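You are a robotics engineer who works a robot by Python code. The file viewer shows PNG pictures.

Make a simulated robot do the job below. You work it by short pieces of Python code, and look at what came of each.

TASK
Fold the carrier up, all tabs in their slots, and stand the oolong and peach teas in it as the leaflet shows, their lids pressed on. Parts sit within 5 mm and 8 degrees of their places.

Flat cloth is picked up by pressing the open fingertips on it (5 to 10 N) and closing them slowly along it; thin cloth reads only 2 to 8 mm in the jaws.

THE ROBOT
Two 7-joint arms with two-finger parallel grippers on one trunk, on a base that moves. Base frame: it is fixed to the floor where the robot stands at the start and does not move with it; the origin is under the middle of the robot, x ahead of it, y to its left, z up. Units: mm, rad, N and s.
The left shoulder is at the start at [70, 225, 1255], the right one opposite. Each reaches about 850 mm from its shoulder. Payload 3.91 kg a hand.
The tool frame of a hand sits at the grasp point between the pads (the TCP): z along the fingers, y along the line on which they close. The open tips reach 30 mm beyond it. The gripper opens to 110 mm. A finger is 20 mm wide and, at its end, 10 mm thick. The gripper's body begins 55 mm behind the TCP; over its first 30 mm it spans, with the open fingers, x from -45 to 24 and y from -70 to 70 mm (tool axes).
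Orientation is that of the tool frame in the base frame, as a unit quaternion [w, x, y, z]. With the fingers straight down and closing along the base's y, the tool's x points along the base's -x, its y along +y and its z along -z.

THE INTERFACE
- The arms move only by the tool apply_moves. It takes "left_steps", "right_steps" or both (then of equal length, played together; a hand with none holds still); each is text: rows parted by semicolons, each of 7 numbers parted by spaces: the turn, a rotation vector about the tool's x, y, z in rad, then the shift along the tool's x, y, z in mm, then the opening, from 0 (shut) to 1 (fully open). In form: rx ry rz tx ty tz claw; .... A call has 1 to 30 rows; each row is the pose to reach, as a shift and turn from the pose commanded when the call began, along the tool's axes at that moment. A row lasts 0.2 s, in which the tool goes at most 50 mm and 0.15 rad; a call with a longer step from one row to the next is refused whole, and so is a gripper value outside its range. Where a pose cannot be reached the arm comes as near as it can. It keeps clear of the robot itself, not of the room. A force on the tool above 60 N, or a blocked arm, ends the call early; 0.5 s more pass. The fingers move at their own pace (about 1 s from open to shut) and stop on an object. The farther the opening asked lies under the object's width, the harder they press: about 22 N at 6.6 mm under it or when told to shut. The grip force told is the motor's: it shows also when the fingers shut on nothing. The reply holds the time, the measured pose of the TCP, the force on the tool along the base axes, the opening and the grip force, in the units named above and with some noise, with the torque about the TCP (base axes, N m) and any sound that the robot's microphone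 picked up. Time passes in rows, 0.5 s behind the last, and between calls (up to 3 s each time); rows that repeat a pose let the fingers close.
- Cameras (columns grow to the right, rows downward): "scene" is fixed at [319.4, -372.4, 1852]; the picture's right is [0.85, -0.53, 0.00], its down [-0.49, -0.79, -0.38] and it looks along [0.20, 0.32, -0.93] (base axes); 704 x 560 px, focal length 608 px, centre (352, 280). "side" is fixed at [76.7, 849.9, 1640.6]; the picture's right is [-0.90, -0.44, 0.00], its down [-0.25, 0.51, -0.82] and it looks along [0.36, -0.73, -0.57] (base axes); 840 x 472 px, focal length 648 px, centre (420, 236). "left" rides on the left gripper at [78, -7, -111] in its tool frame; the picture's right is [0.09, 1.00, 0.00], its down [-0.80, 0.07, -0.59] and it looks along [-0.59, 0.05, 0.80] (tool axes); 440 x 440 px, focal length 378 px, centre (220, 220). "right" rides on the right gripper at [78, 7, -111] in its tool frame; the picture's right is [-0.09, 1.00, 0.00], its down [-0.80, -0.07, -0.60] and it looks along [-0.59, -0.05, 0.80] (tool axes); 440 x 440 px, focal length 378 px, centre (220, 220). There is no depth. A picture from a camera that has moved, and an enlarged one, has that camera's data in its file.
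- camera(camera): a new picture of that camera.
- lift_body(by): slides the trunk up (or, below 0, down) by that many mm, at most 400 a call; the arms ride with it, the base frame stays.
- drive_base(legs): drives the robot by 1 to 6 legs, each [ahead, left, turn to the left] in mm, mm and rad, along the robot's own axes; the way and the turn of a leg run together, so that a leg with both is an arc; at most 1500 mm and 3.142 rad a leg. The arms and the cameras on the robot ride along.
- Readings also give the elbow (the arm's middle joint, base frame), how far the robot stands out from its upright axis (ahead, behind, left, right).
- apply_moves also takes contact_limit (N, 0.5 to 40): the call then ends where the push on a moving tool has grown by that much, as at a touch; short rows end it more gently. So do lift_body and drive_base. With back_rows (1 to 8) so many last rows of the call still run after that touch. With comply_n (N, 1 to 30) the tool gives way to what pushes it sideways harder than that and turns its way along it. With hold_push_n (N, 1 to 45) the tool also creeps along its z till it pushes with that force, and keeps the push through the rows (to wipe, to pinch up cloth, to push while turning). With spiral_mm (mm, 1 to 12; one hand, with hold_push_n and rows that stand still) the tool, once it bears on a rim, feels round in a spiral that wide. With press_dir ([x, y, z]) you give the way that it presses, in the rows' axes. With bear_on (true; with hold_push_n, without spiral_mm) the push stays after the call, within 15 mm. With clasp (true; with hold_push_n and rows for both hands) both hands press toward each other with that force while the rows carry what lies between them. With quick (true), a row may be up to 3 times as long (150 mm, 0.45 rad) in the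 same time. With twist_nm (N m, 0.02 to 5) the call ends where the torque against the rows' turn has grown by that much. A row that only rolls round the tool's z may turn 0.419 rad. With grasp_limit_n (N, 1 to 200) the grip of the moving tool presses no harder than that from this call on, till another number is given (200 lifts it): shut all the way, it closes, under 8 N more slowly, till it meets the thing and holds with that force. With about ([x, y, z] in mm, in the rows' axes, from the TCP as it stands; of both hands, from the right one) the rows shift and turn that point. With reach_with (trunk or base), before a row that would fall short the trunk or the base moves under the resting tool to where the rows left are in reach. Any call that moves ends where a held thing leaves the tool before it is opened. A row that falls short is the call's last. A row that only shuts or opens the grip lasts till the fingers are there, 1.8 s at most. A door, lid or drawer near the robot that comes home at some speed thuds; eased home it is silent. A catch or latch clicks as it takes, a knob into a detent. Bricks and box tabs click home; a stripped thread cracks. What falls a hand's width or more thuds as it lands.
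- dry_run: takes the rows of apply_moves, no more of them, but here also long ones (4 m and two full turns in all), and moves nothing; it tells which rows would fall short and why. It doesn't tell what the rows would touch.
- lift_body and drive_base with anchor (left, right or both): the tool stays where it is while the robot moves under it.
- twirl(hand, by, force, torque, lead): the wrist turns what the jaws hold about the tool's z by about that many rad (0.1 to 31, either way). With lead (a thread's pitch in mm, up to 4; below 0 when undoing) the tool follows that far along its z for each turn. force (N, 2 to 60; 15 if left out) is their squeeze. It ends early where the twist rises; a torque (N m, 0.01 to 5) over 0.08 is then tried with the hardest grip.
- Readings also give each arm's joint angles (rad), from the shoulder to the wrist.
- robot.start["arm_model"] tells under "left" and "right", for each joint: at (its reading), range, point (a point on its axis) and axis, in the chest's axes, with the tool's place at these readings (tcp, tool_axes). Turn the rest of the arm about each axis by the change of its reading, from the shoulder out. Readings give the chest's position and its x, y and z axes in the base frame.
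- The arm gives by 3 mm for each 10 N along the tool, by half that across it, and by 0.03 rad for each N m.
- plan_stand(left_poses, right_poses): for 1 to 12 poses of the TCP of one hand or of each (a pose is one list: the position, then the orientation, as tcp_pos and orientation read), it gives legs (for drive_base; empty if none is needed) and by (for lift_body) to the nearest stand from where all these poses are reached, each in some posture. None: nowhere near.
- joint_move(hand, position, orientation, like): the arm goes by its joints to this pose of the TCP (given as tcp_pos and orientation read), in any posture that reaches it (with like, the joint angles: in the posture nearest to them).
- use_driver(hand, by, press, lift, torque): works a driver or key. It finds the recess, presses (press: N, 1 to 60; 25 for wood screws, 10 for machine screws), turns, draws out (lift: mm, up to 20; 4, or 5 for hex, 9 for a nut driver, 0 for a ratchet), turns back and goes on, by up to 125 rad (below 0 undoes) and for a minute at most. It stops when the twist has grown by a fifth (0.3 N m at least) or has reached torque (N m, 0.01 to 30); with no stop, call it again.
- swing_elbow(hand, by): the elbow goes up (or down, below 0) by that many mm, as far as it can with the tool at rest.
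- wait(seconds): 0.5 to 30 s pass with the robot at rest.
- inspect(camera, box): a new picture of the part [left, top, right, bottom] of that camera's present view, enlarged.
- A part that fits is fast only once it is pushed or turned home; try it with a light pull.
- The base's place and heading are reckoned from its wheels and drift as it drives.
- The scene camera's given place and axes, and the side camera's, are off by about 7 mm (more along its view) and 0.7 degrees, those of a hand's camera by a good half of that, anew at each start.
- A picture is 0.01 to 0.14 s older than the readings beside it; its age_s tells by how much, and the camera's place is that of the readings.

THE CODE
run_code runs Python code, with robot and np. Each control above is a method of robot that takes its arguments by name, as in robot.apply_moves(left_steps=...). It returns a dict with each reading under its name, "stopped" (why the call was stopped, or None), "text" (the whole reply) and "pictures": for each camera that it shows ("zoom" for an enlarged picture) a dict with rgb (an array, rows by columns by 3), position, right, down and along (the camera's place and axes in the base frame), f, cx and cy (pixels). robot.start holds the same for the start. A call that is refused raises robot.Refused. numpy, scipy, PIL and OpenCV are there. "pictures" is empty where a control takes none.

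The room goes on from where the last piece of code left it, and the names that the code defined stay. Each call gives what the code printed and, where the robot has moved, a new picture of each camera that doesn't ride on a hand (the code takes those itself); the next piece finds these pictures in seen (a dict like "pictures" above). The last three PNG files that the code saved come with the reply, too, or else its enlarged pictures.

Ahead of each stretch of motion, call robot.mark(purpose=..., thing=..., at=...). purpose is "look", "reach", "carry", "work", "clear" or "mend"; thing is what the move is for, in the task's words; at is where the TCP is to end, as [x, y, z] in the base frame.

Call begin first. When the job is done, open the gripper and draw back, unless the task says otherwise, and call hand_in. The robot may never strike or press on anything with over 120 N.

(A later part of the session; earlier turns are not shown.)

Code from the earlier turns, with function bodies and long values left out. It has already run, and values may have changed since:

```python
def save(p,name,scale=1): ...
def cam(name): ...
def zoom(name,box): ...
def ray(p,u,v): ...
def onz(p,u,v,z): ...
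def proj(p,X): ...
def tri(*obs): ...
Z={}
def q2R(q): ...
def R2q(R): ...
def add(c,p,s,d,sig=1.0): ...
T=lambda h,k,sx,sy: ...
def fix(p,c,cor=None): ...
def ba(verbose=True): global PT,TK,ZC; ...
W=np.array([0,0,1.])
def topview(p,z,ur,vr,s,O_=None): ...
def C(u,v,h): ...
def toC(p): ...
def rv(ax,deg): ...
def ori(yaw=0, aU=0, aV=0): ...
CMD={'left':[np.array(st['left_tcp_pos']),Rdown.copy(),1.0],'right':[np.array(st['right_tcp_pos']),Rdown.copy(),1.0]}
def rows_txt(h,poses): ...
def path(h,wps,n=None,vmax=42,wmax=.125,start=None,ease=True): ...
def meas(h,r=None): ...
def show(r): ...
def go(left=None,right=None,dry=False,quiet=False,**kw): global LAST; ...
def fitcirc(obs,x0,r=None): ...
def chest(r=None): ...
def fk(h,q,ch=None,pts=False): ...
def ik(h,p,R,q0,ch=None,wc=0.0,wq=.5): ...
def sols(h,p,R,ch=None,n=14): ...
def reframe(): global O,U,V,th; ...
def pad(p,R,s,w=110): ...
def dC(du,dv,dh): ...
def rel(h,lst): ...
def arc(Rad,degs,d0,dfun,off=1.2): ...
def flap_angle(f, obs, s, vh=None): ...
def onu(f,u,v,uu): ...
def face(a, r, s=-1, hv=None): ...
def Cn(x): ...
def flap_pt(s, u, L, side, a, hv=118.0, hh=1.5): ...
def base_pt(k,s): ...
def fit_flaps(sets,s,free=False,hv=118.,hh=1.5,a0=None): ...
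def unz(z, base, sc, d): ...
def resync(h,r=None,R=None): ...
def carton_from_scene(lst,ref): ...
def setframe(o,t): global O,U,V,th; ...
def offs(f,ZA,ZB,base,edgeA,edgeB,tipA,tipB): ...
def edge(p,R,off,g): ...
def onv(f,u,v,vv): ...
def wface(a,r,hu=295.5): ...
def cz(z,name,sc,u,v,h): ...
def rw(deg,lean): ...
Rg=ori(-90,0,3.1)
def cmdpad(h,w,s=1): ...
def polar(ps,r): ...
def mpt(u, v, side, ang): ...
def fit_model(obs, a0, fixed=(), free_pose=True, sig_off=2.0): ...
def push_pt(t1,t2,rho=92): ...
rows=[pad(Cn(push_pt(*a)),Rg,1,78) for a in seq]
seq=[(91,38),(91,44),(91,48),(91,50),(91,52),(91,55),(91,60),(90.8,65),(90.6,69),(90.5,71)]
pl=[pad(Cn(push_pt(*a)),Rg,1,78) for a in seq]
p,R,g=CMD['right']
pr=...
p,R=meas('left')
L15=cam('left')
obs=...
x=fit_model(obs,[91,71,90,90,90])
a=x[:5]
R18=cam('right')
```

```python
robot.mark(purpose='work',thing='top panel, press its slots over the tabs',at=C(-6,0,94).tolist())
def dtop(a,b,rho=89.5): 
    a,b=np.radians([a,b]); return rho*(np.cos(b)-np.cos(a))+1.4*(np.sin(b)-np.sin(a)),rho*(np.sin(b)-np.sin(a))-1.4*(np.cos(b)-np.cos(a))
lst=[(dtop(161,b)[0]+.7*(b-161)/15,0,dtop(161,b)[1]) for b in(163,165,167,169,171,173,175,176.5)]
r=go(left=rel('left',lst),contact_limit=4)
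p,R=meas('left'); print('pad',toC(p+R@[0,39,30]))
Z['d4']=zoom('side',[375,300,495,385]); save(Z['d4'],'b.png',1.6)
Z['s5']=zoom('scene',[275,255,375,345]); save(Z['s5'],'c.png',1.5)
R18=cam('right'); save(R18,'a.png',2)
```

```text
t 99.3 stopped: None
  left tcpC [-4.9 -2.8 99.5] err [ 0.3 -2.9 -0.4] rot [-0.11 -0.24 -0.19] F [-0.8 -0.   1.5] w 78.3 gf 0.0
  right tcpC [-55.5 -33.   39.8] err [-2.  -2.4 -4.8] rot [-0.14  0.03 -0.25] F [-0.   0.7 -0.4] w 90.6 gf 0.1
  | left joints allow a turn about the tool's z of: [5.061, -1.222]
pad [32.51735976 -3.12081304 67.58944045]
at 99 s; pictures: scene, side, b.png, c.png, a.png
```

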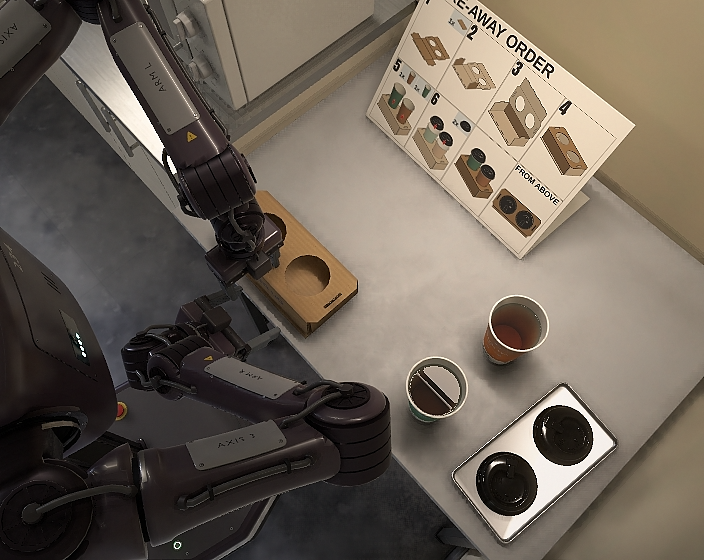

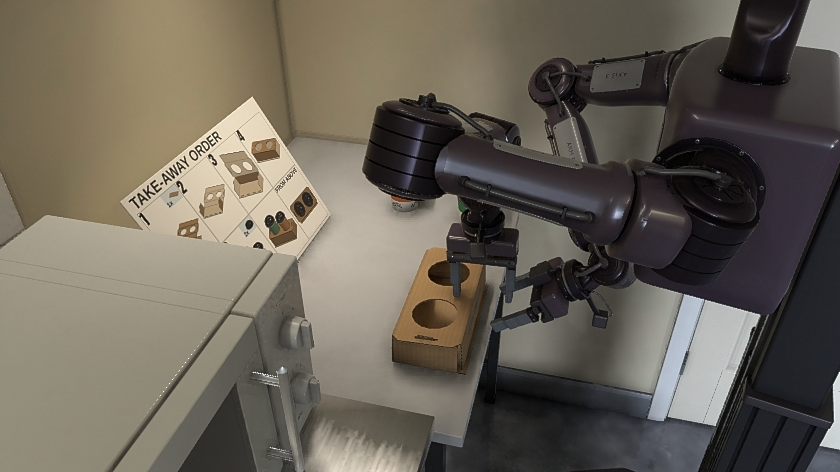

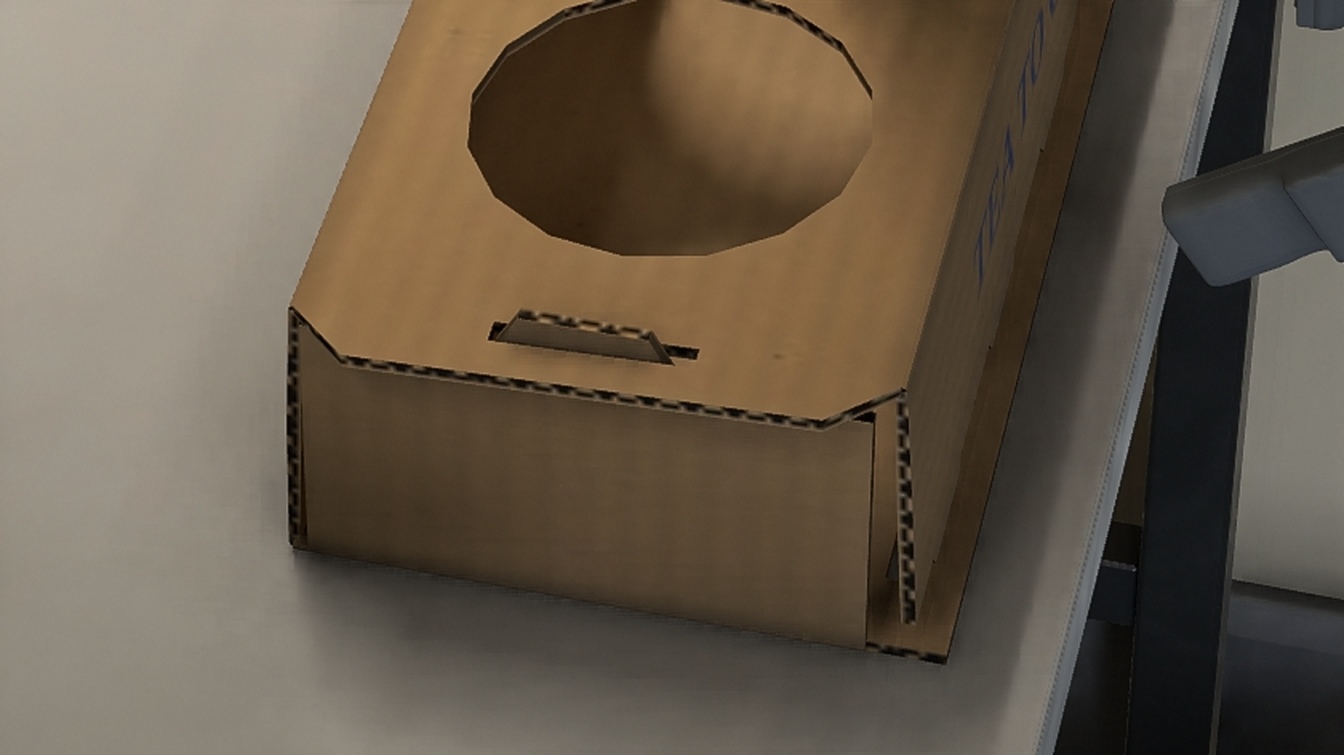

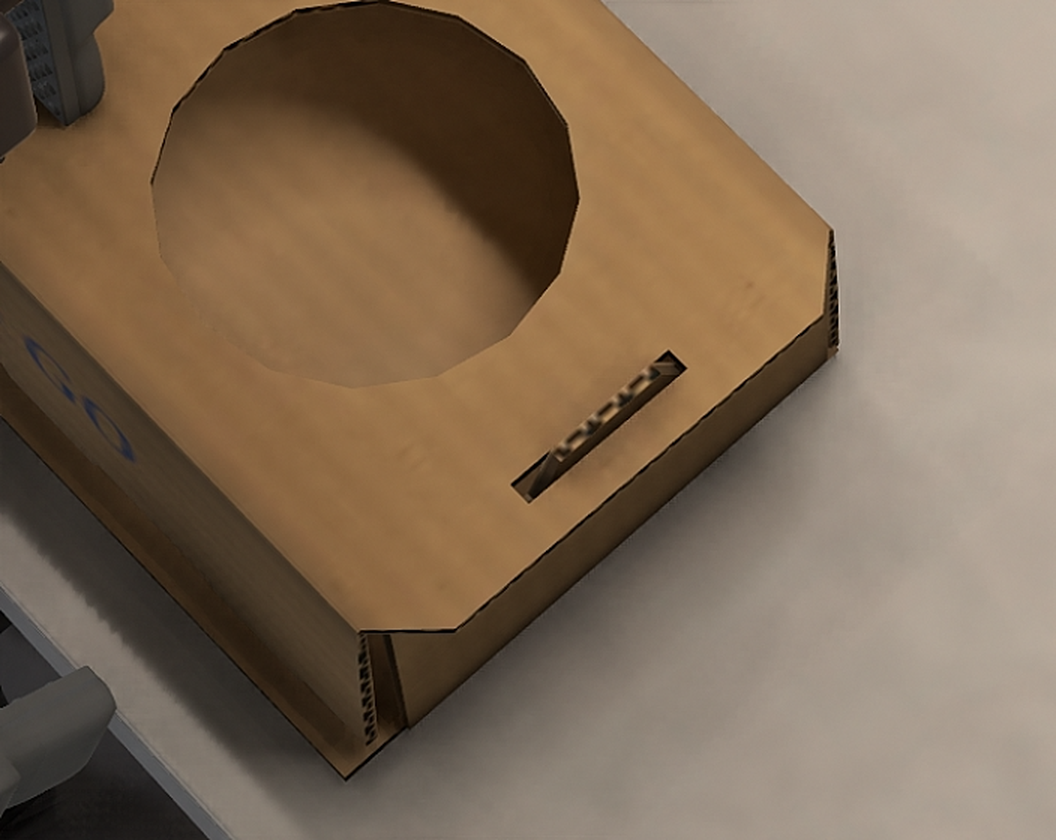

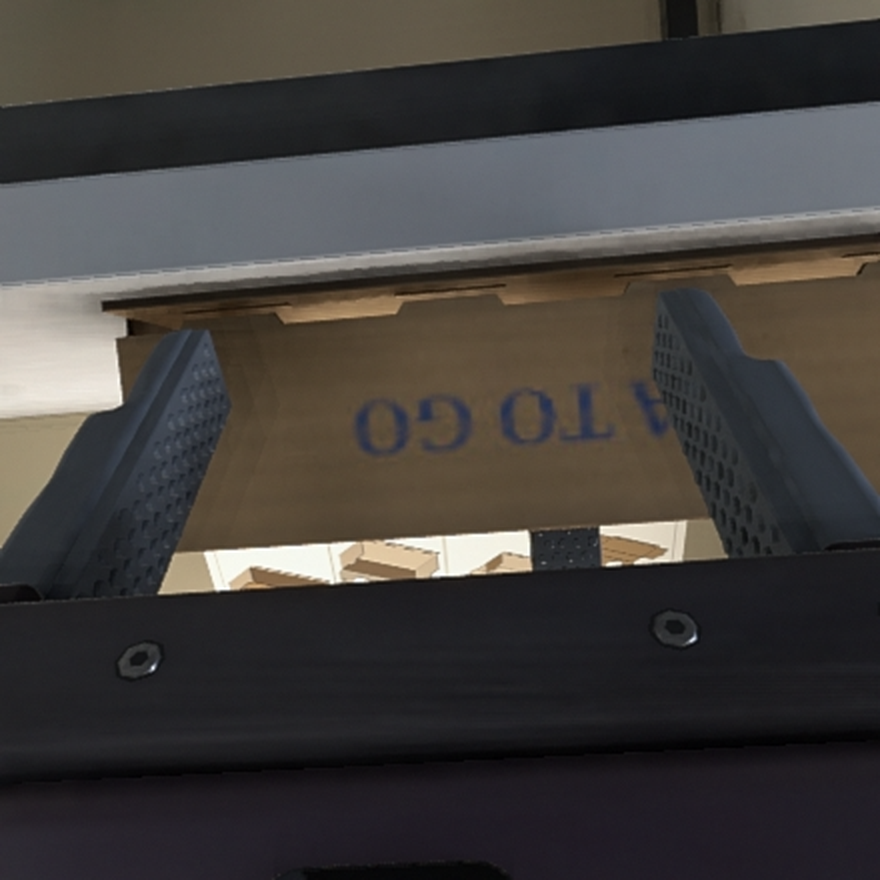

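```python
r=go(left=[tuple(CMD['left'])]*5,hold_push_n=6,bear_on=True,press_dir=(Rg.T@-W).tolist()); resync('left',R=Rg)
p,R=meas('left'); print('pad',toC(p+R@[0,39,30]))
Z['d4']=zoom('side',[375,300,495,385]); save(Z['d4'],'b.png',1.6)
Z['s5']=zoom('scene',[275,255,375,345]); save(Z['s5'],'c.png',1.5)
z=zoom('right',[40,90,440,230]); save(z,'a.png',2.5)
```

```text
t 100.5 stopped: None
  left tcpC [-5.7 -2.4 97.4] err [0. 0. 0.] rot [-0.05 -0.49 -0.03] F [-0.2  1.2  7.9] w 78.2 gf 0.2
  right tcpC [-55.6 -32.8  39.8] err [-2.1 -2.1 -4.8] rot [-0.14  0.03 -0.25] F [0.4 0.8 0.1] w 90.6 gf 0.1
  | left joints allow a turn about the tool's z of: [5.061, -1.222]
pad [31.94002666 -2.51972438 65.65344035]
at 101 s; pictures: scene, side, b.png, c.png, a.png
```

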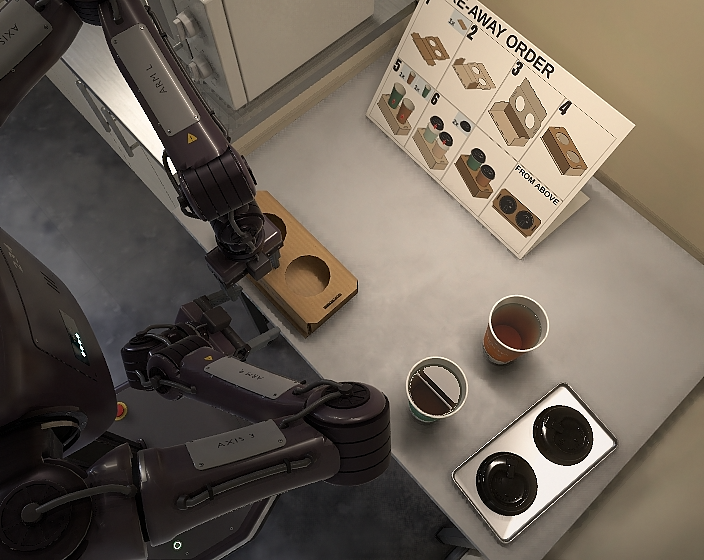

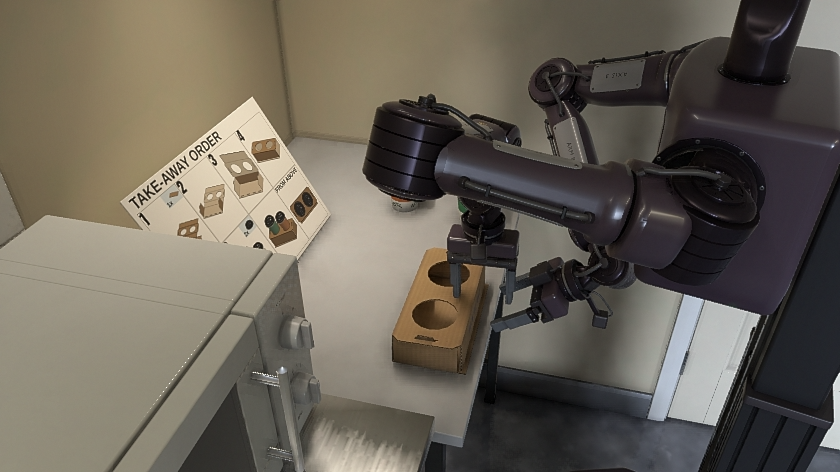

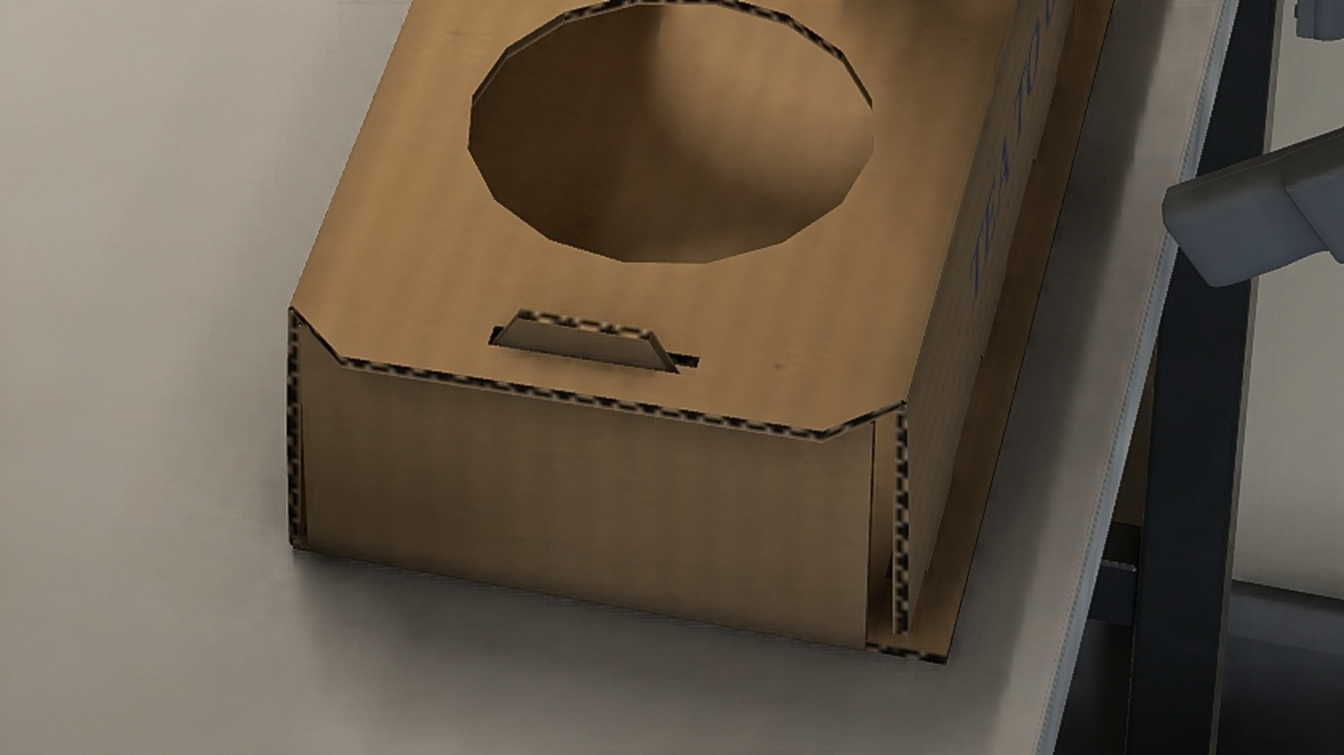

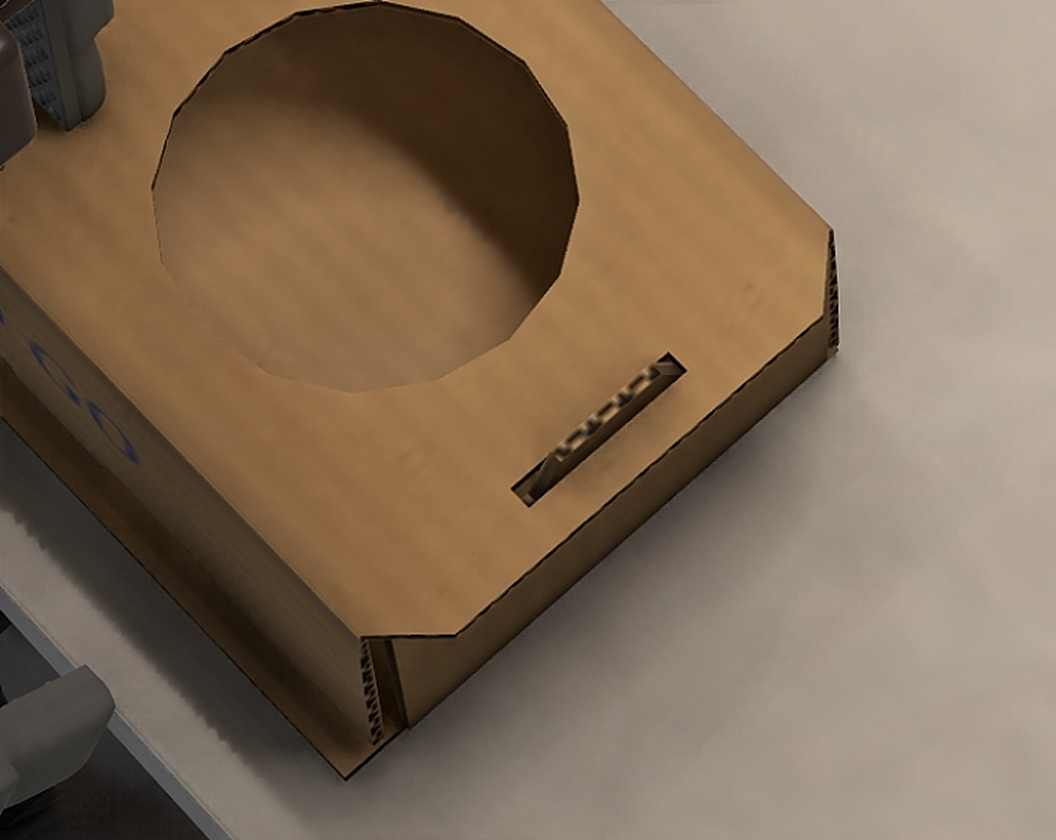

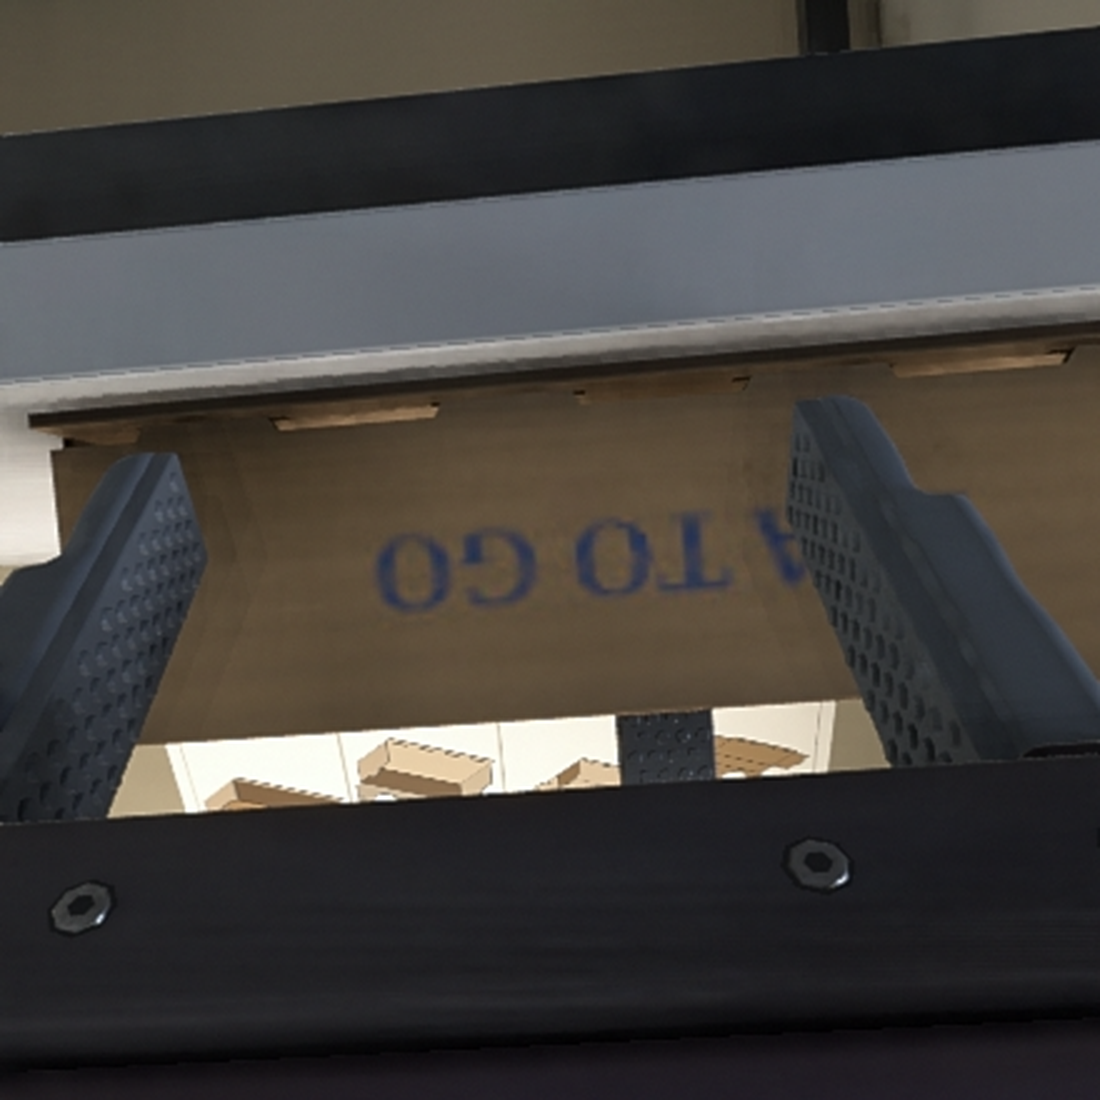

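```python
robot.mark(purpose='work',thing='front wall, push its tabs into their slots',at=C(-23,-94,31).tolist())
r=go(right=[(p_,R_,1.0) for p_,R_,_ in rel('right',[(0,-14,-1),(2,-38,-3),(10,-56,-6),(20,-61,-8),(25,-61,-9)])])
p,R=meas('right'); print('front edge',toC(p+R@[-10,60,30]),'low',toC(p+R@[10,60,30]))
Z['s5']=zoom('scene',[235,255,345,350]); save(Z['s5'],'c.png',1.5)
Z['d4']=zoom('side',[420,240,560,385]); save(Z['d4'],'b.png',1.6)
```

```text
t 101.9 stopped: None
  left tcpC [-5.8 -2.5 97.3] err [-0.1  0.1  2.3] rot [ 0.02 -0.58 -0.03] F [-0.1  2.   4.4] w 78.3 gf 0.2
  right tcpC [-31.  -96.   30.1] err [-2.5 -4.4 -5.5] rot [-0.14  0.03 -0.25] F [-0.4 -0.3  0.3] w 109.9 gf 0.0
  | right joints allow a turn about the tool's z of: [0.524, -6.283]
front edge [ -0.26674581 -36.25564981  20.92080077] low [-11.74660987 -36.216526     4.54364624]
at 102 s; pictures: scene, side, c.png, b.png
```

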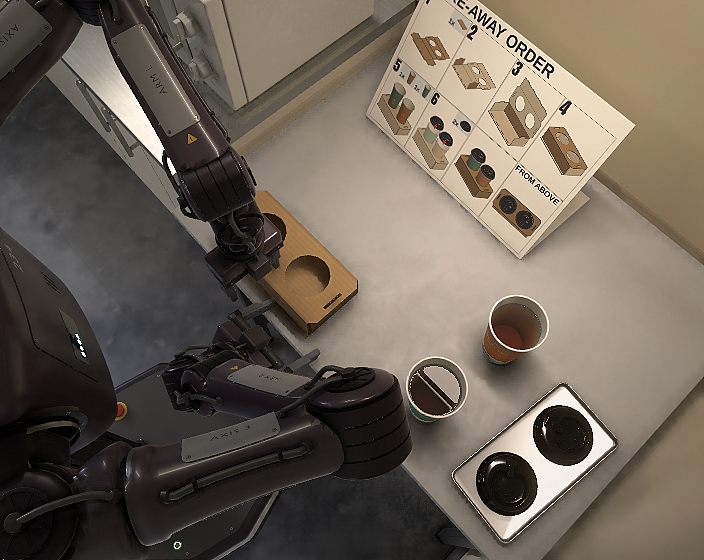

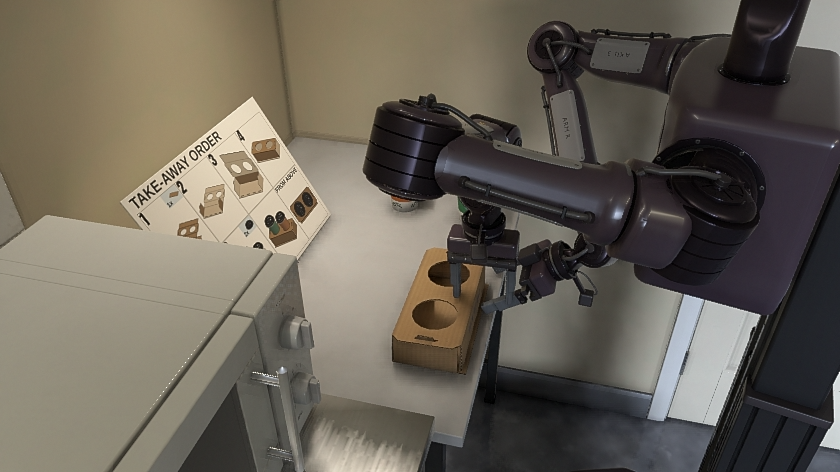

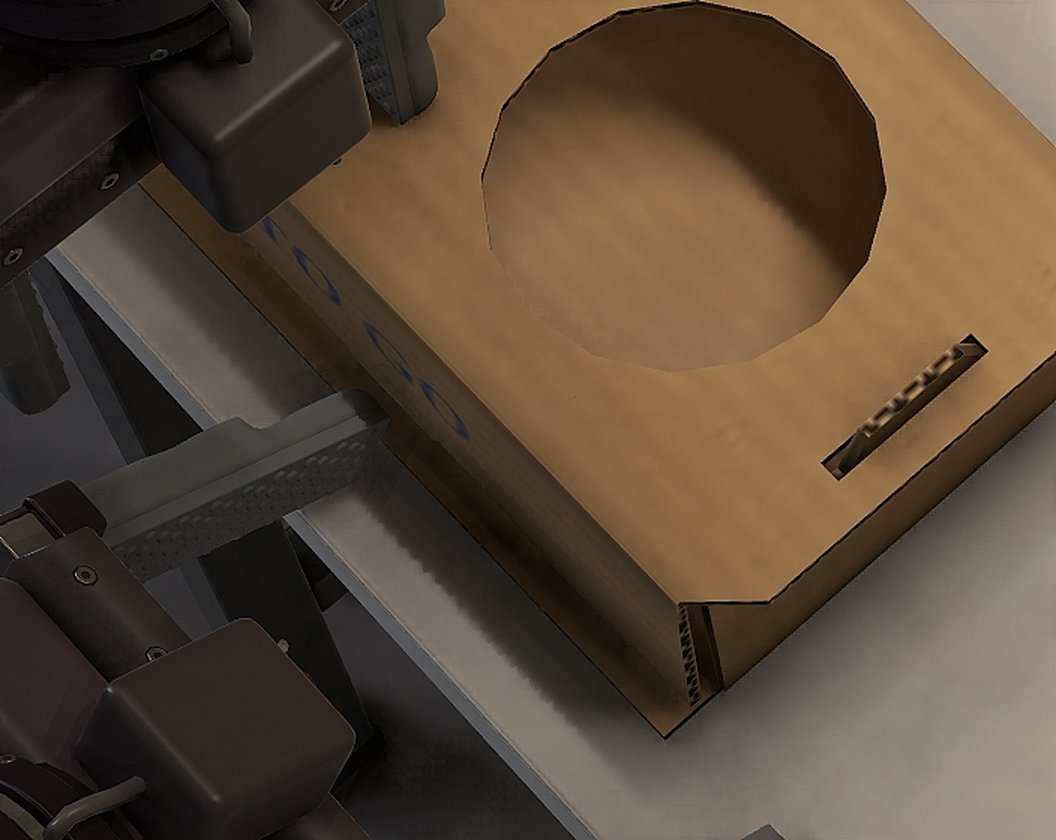

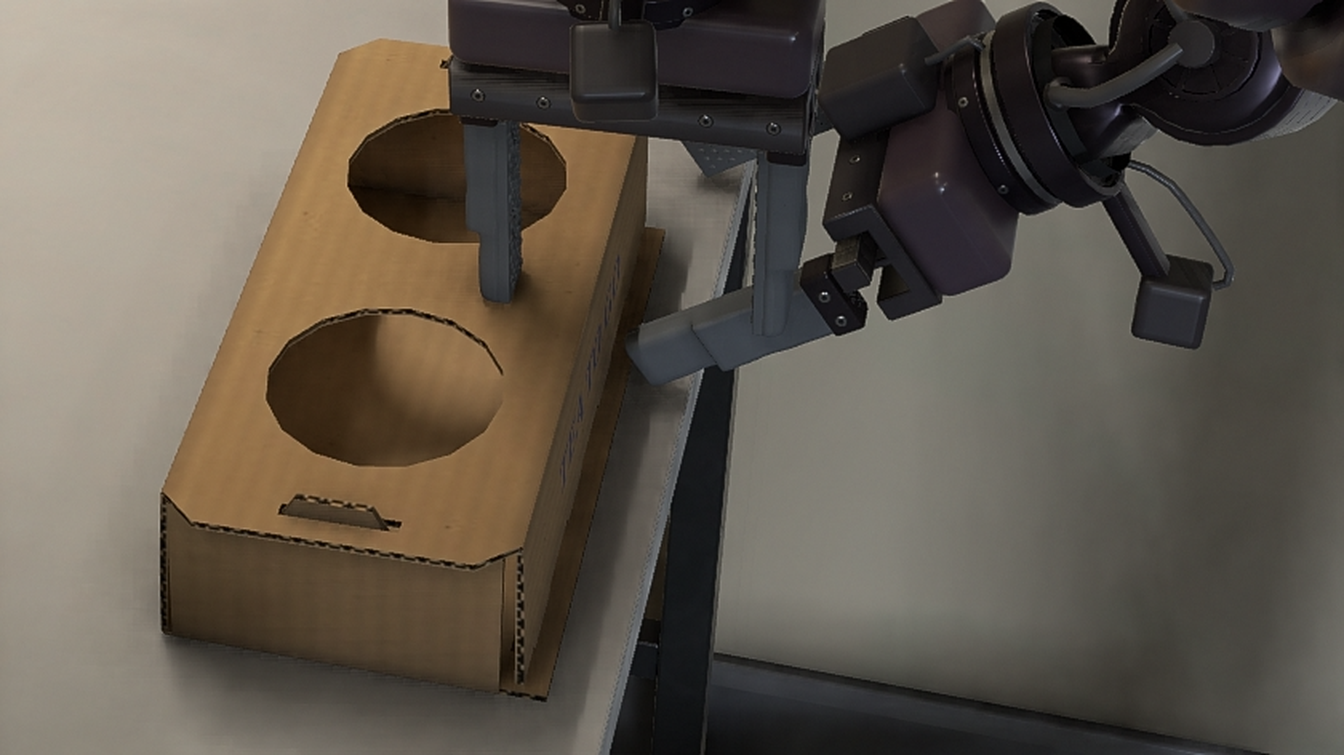

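```python
r=go(right=rel('right',[(2.5,0,0),(4,0,0)]+[(4+.7*i,0,0) for i in range(1,9)]),contact_limit=8)
p,R=meas('right'); print('front edge',toC(p+R@[-10,60,30]))
Z['d4']=zoom('side',[375,300,495,385]); save(Z['d4'],'b.png',1.6)
z=zoom('right',[100,60,440,230]); save(z,'a.png',2.5)
```

```text
t 104.2 stopped: None
  left tcpC [-6.1 -2.4 96.7] err [-0.4  0.2  1.7] rot [ 0.01 -0.74  0.13] F [0.2 1.5 6.6] w 78.4 gf 0.4
  right tcpC [-21.8 -94.3  30.1] err [-2.9 -2.7 -5.5] rot [-0.22  0.3   0.21] F [-2.5 -0.6 -2.1] w 109.6 gf 0.1
  | right joints allow a turn about the tool's z of: [0.524, -6.283]
front edge [  8.38351871 -34.35031929  20.69435082]
at 104 s; pictures: scene, side, b.png, a.png
```

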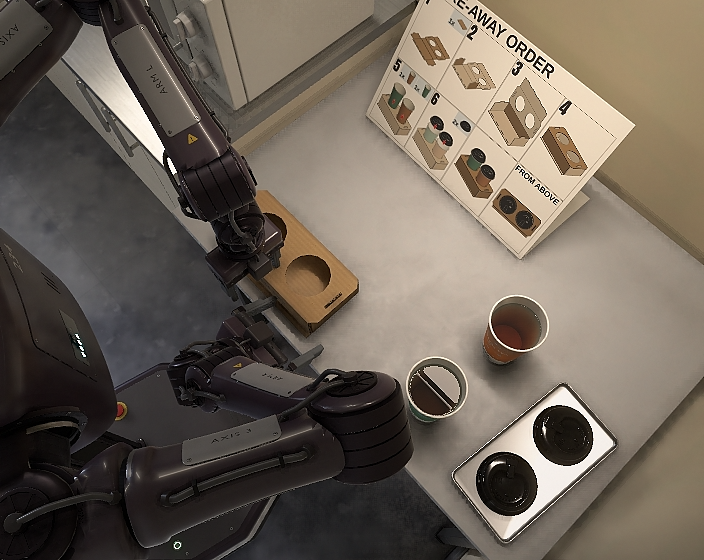

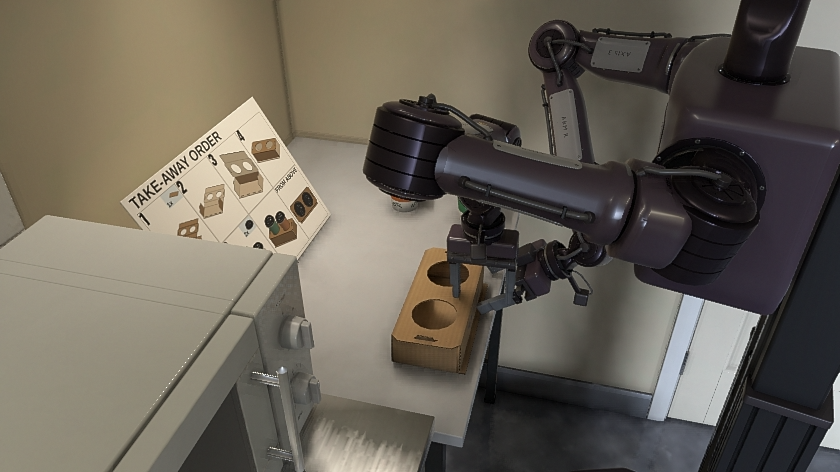

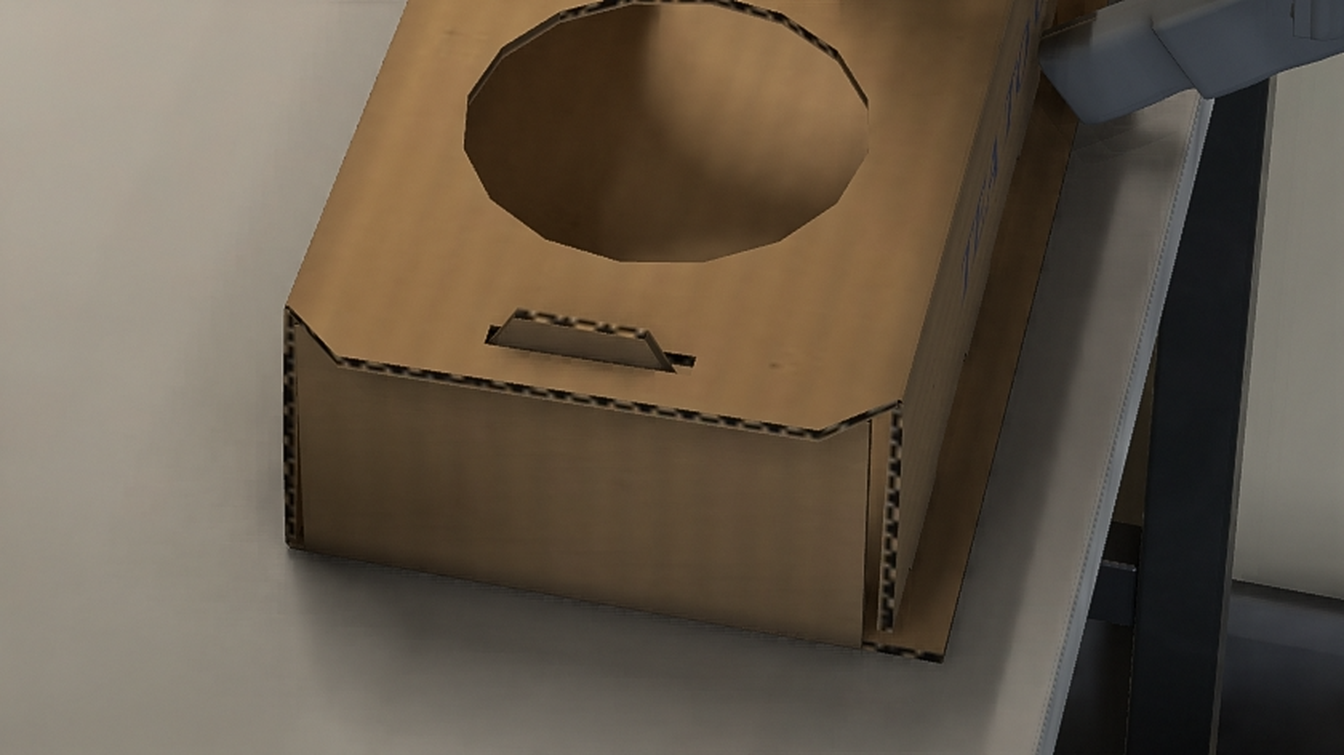

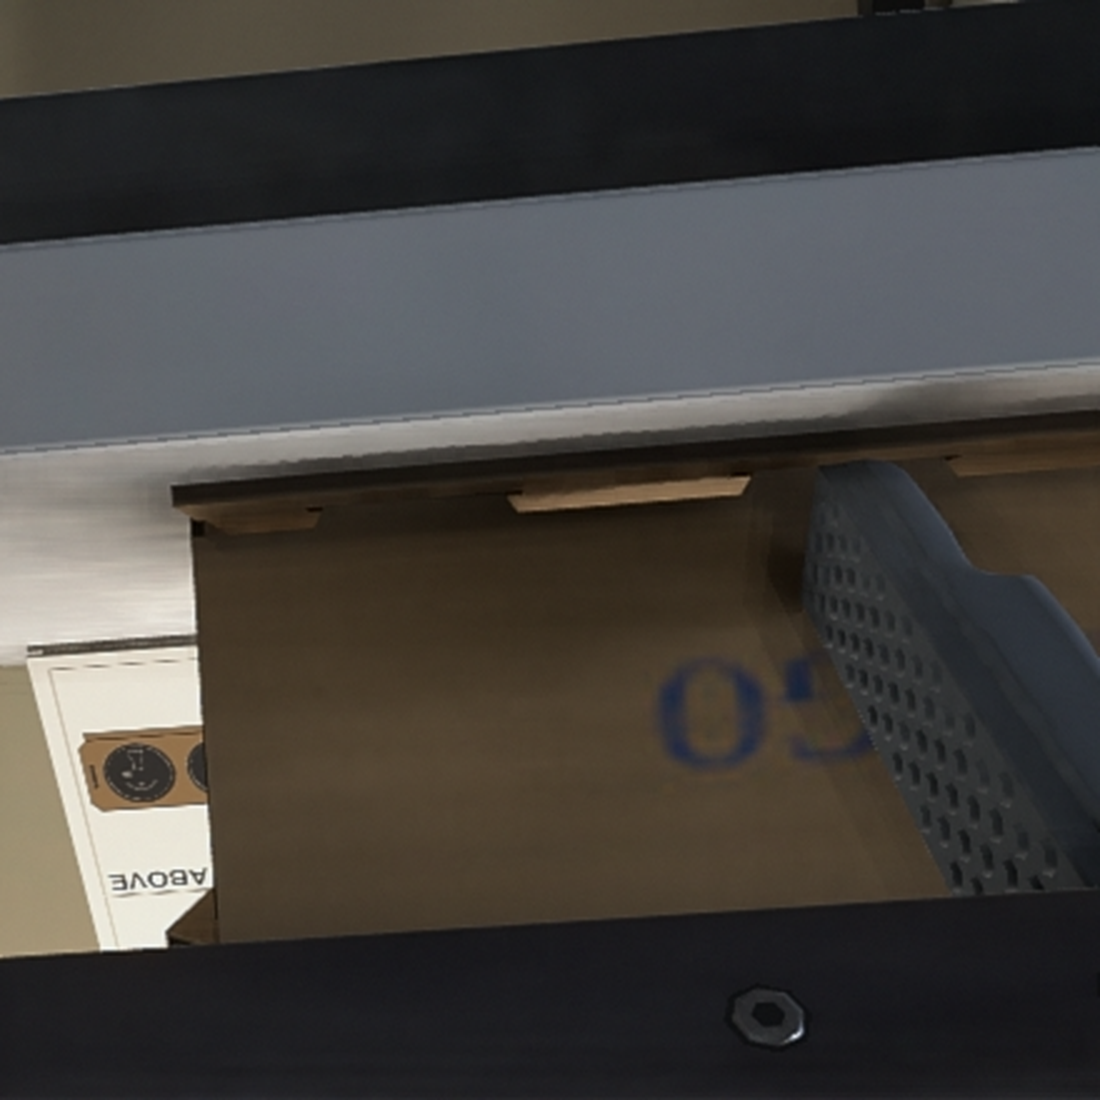

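```python
r=go(right=rel('right',[(.4*i,0,-.25*i) for i in range(1,6)]),contact_limit=6)
p,R=meas('right'); print('front edge',toC(p+R@[-10,60,30]))
Z['d4']=zoom('side',[375,300,495,385]); save(Z['d4'],'b.png',1.6)
z=zoom('right',[100,60,440,230]); save(z,'a.png',2.5)
```

```text
t 105.5 stopped: None
  left tcpC [-5.1 -1.6 95.2] err [0.6 1.  0.2] rot [ 0.01 -0.74  0.13] F [2.4 0.9 7.9] w 78.5 gf 0.5
  right tcpC [-20.  -92.5  28. ] err [-3.1 -0.8 -6.4] rot [ 0.03  0.17 -0.05] F [-3.2 -0.8  1.8] w 109.7 gf 0.1
  | right joints allow a turn about the tool's z of: [0.524, -6.283]
  | heard: click, click, click, click
front edge [ 10.51136914 -32.5970294   18.92166405]
at 106 s; pictures: scene, side, b.png, a.png
```

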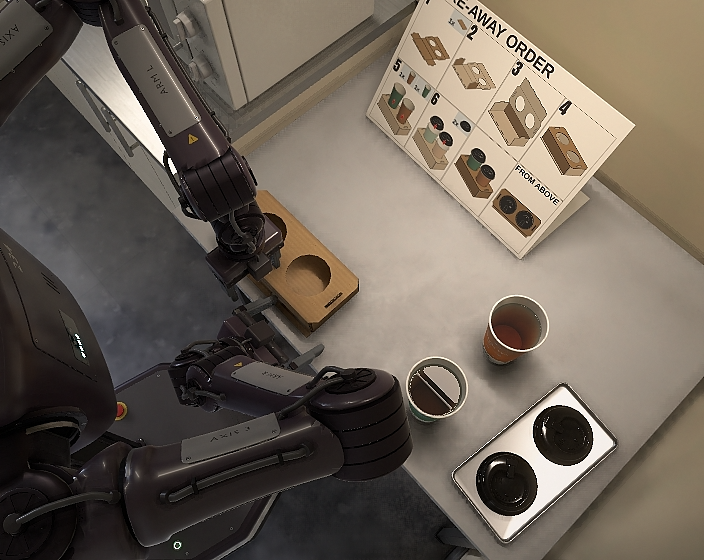

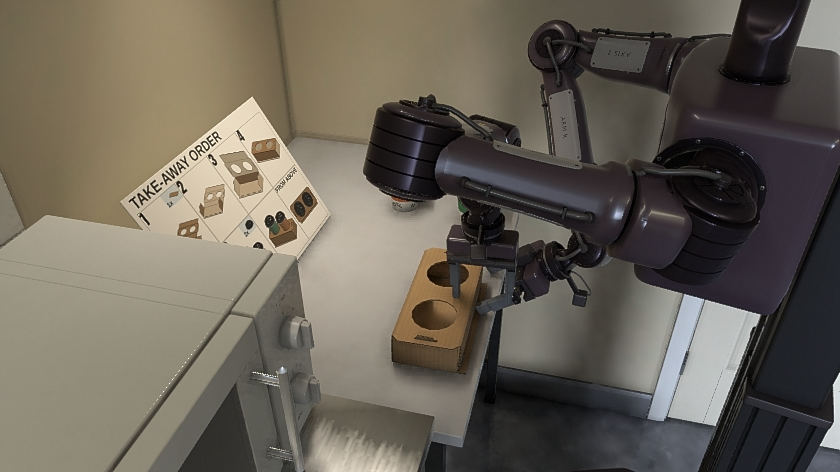

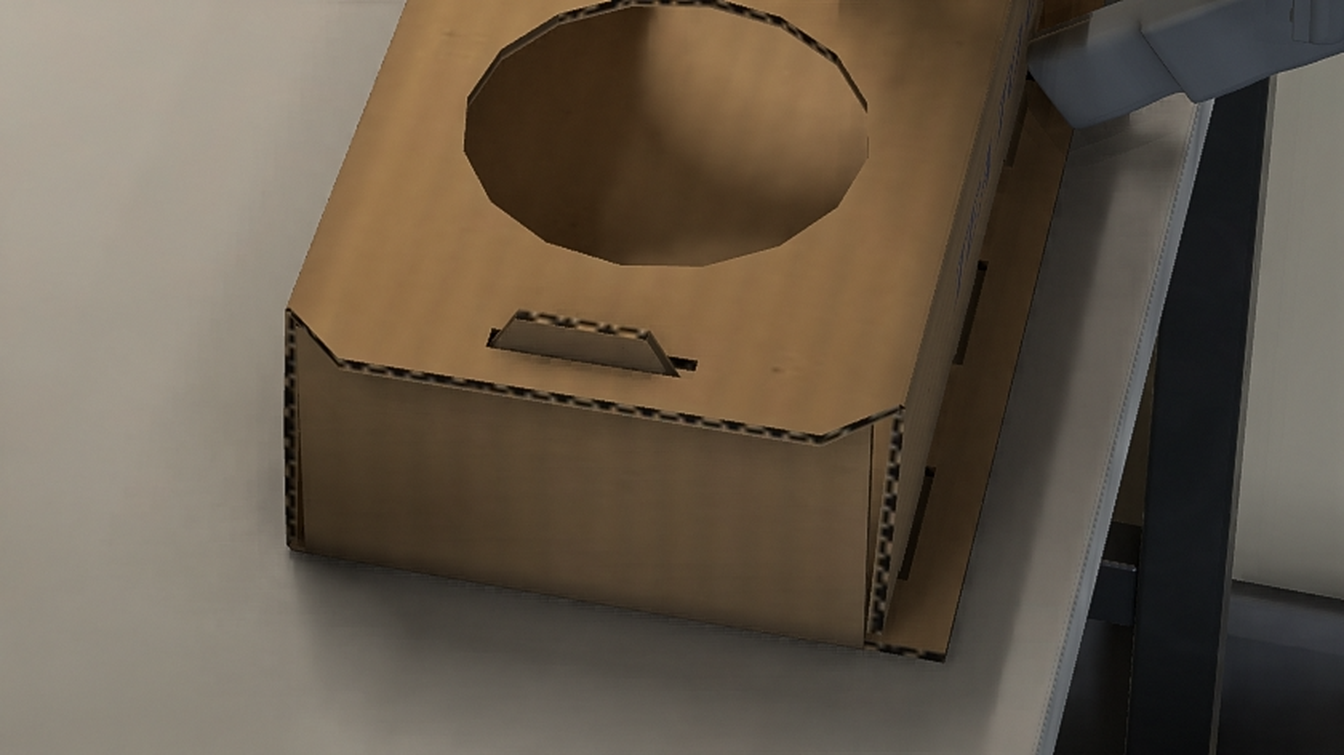

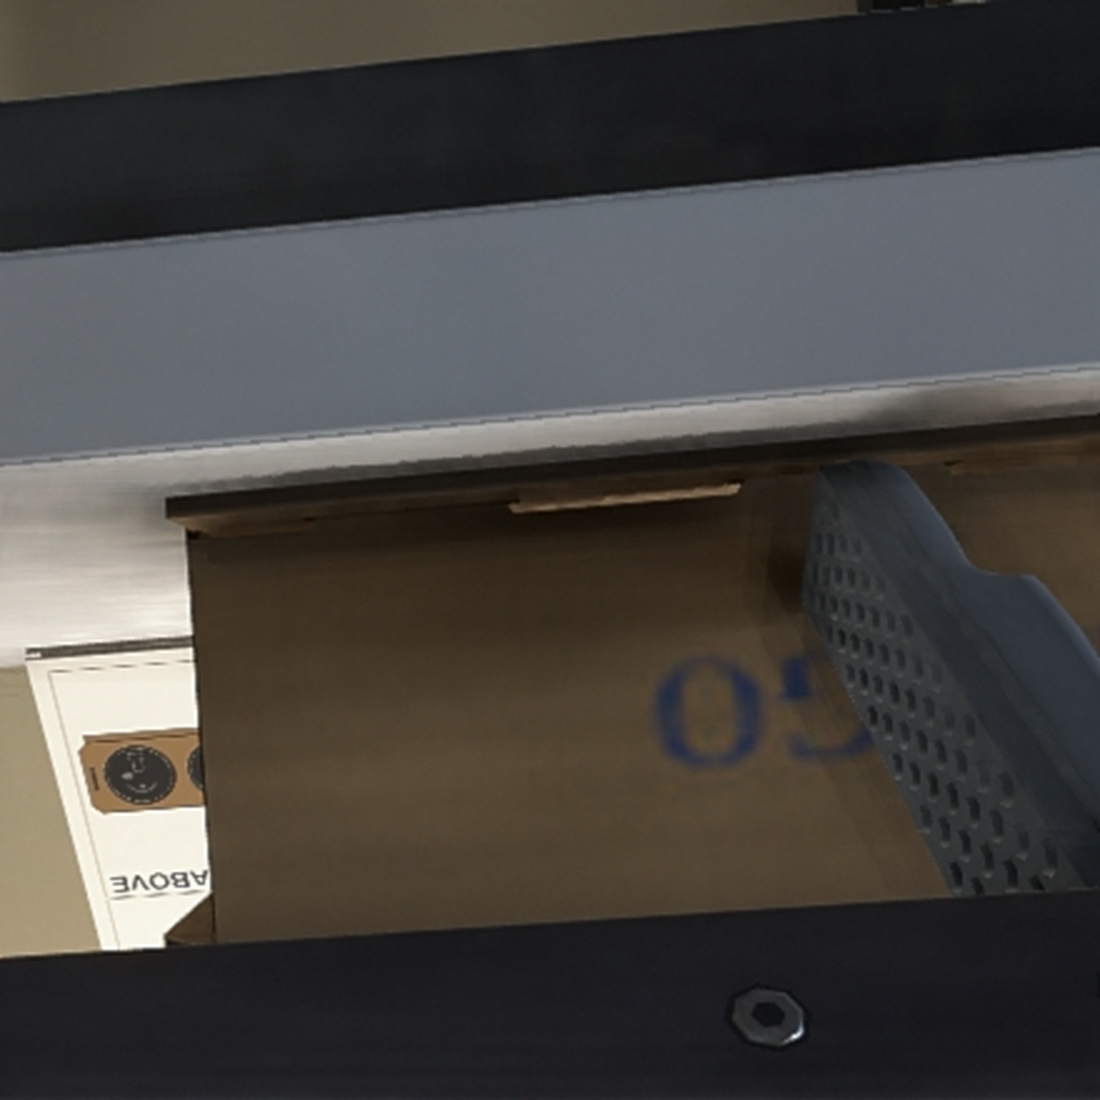

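```python
robot.mark(purpose='work',thing='top panel, press it home on all tabs',at=C(-4,-2,93).tolist())
resync('left',R=Rg)
r=go(left=rel('left',[(.5,0,0),(1,0,0),(1.3,0,0),(1.3,0,0),(1.3,0,0)]),hold_push_n=20,press_dir=(Rg.T@-W).tolist()); resync('left',R=Rg)
Z['d4']=zoom('side',[375,300,495,385]); save(Z['d4'],'b.png',1.6)
Z['s5']=zoom('scene',[275,255,375,345]); save(Z['s5'],'c.png',1.5)
z=zoom('right',[100,60,440,230]); save(z,'a.png',2.5)
```

```text
t 106.7 stopped: None
  left tcpC [-5.2 -2.8 94. ] err [0. 0. 0.] rot [-0.01 -1.63 -0.03] F [-2.4  3.3 20. ] w 77.9 gf 0.1
  right tcpC [-20.  -92.1  27.9] err [-3.1 -0.4 -6.5] rot [ 0.03  0.17 -0.05] F [-2.3 -1.7  1.7] w 109.7 gf 0.0
  | left joints allow a turn about the tool's z of: [5.061, -1.222]
at 107 s; pictures: scene, side, b.png, c.png, a.png
```

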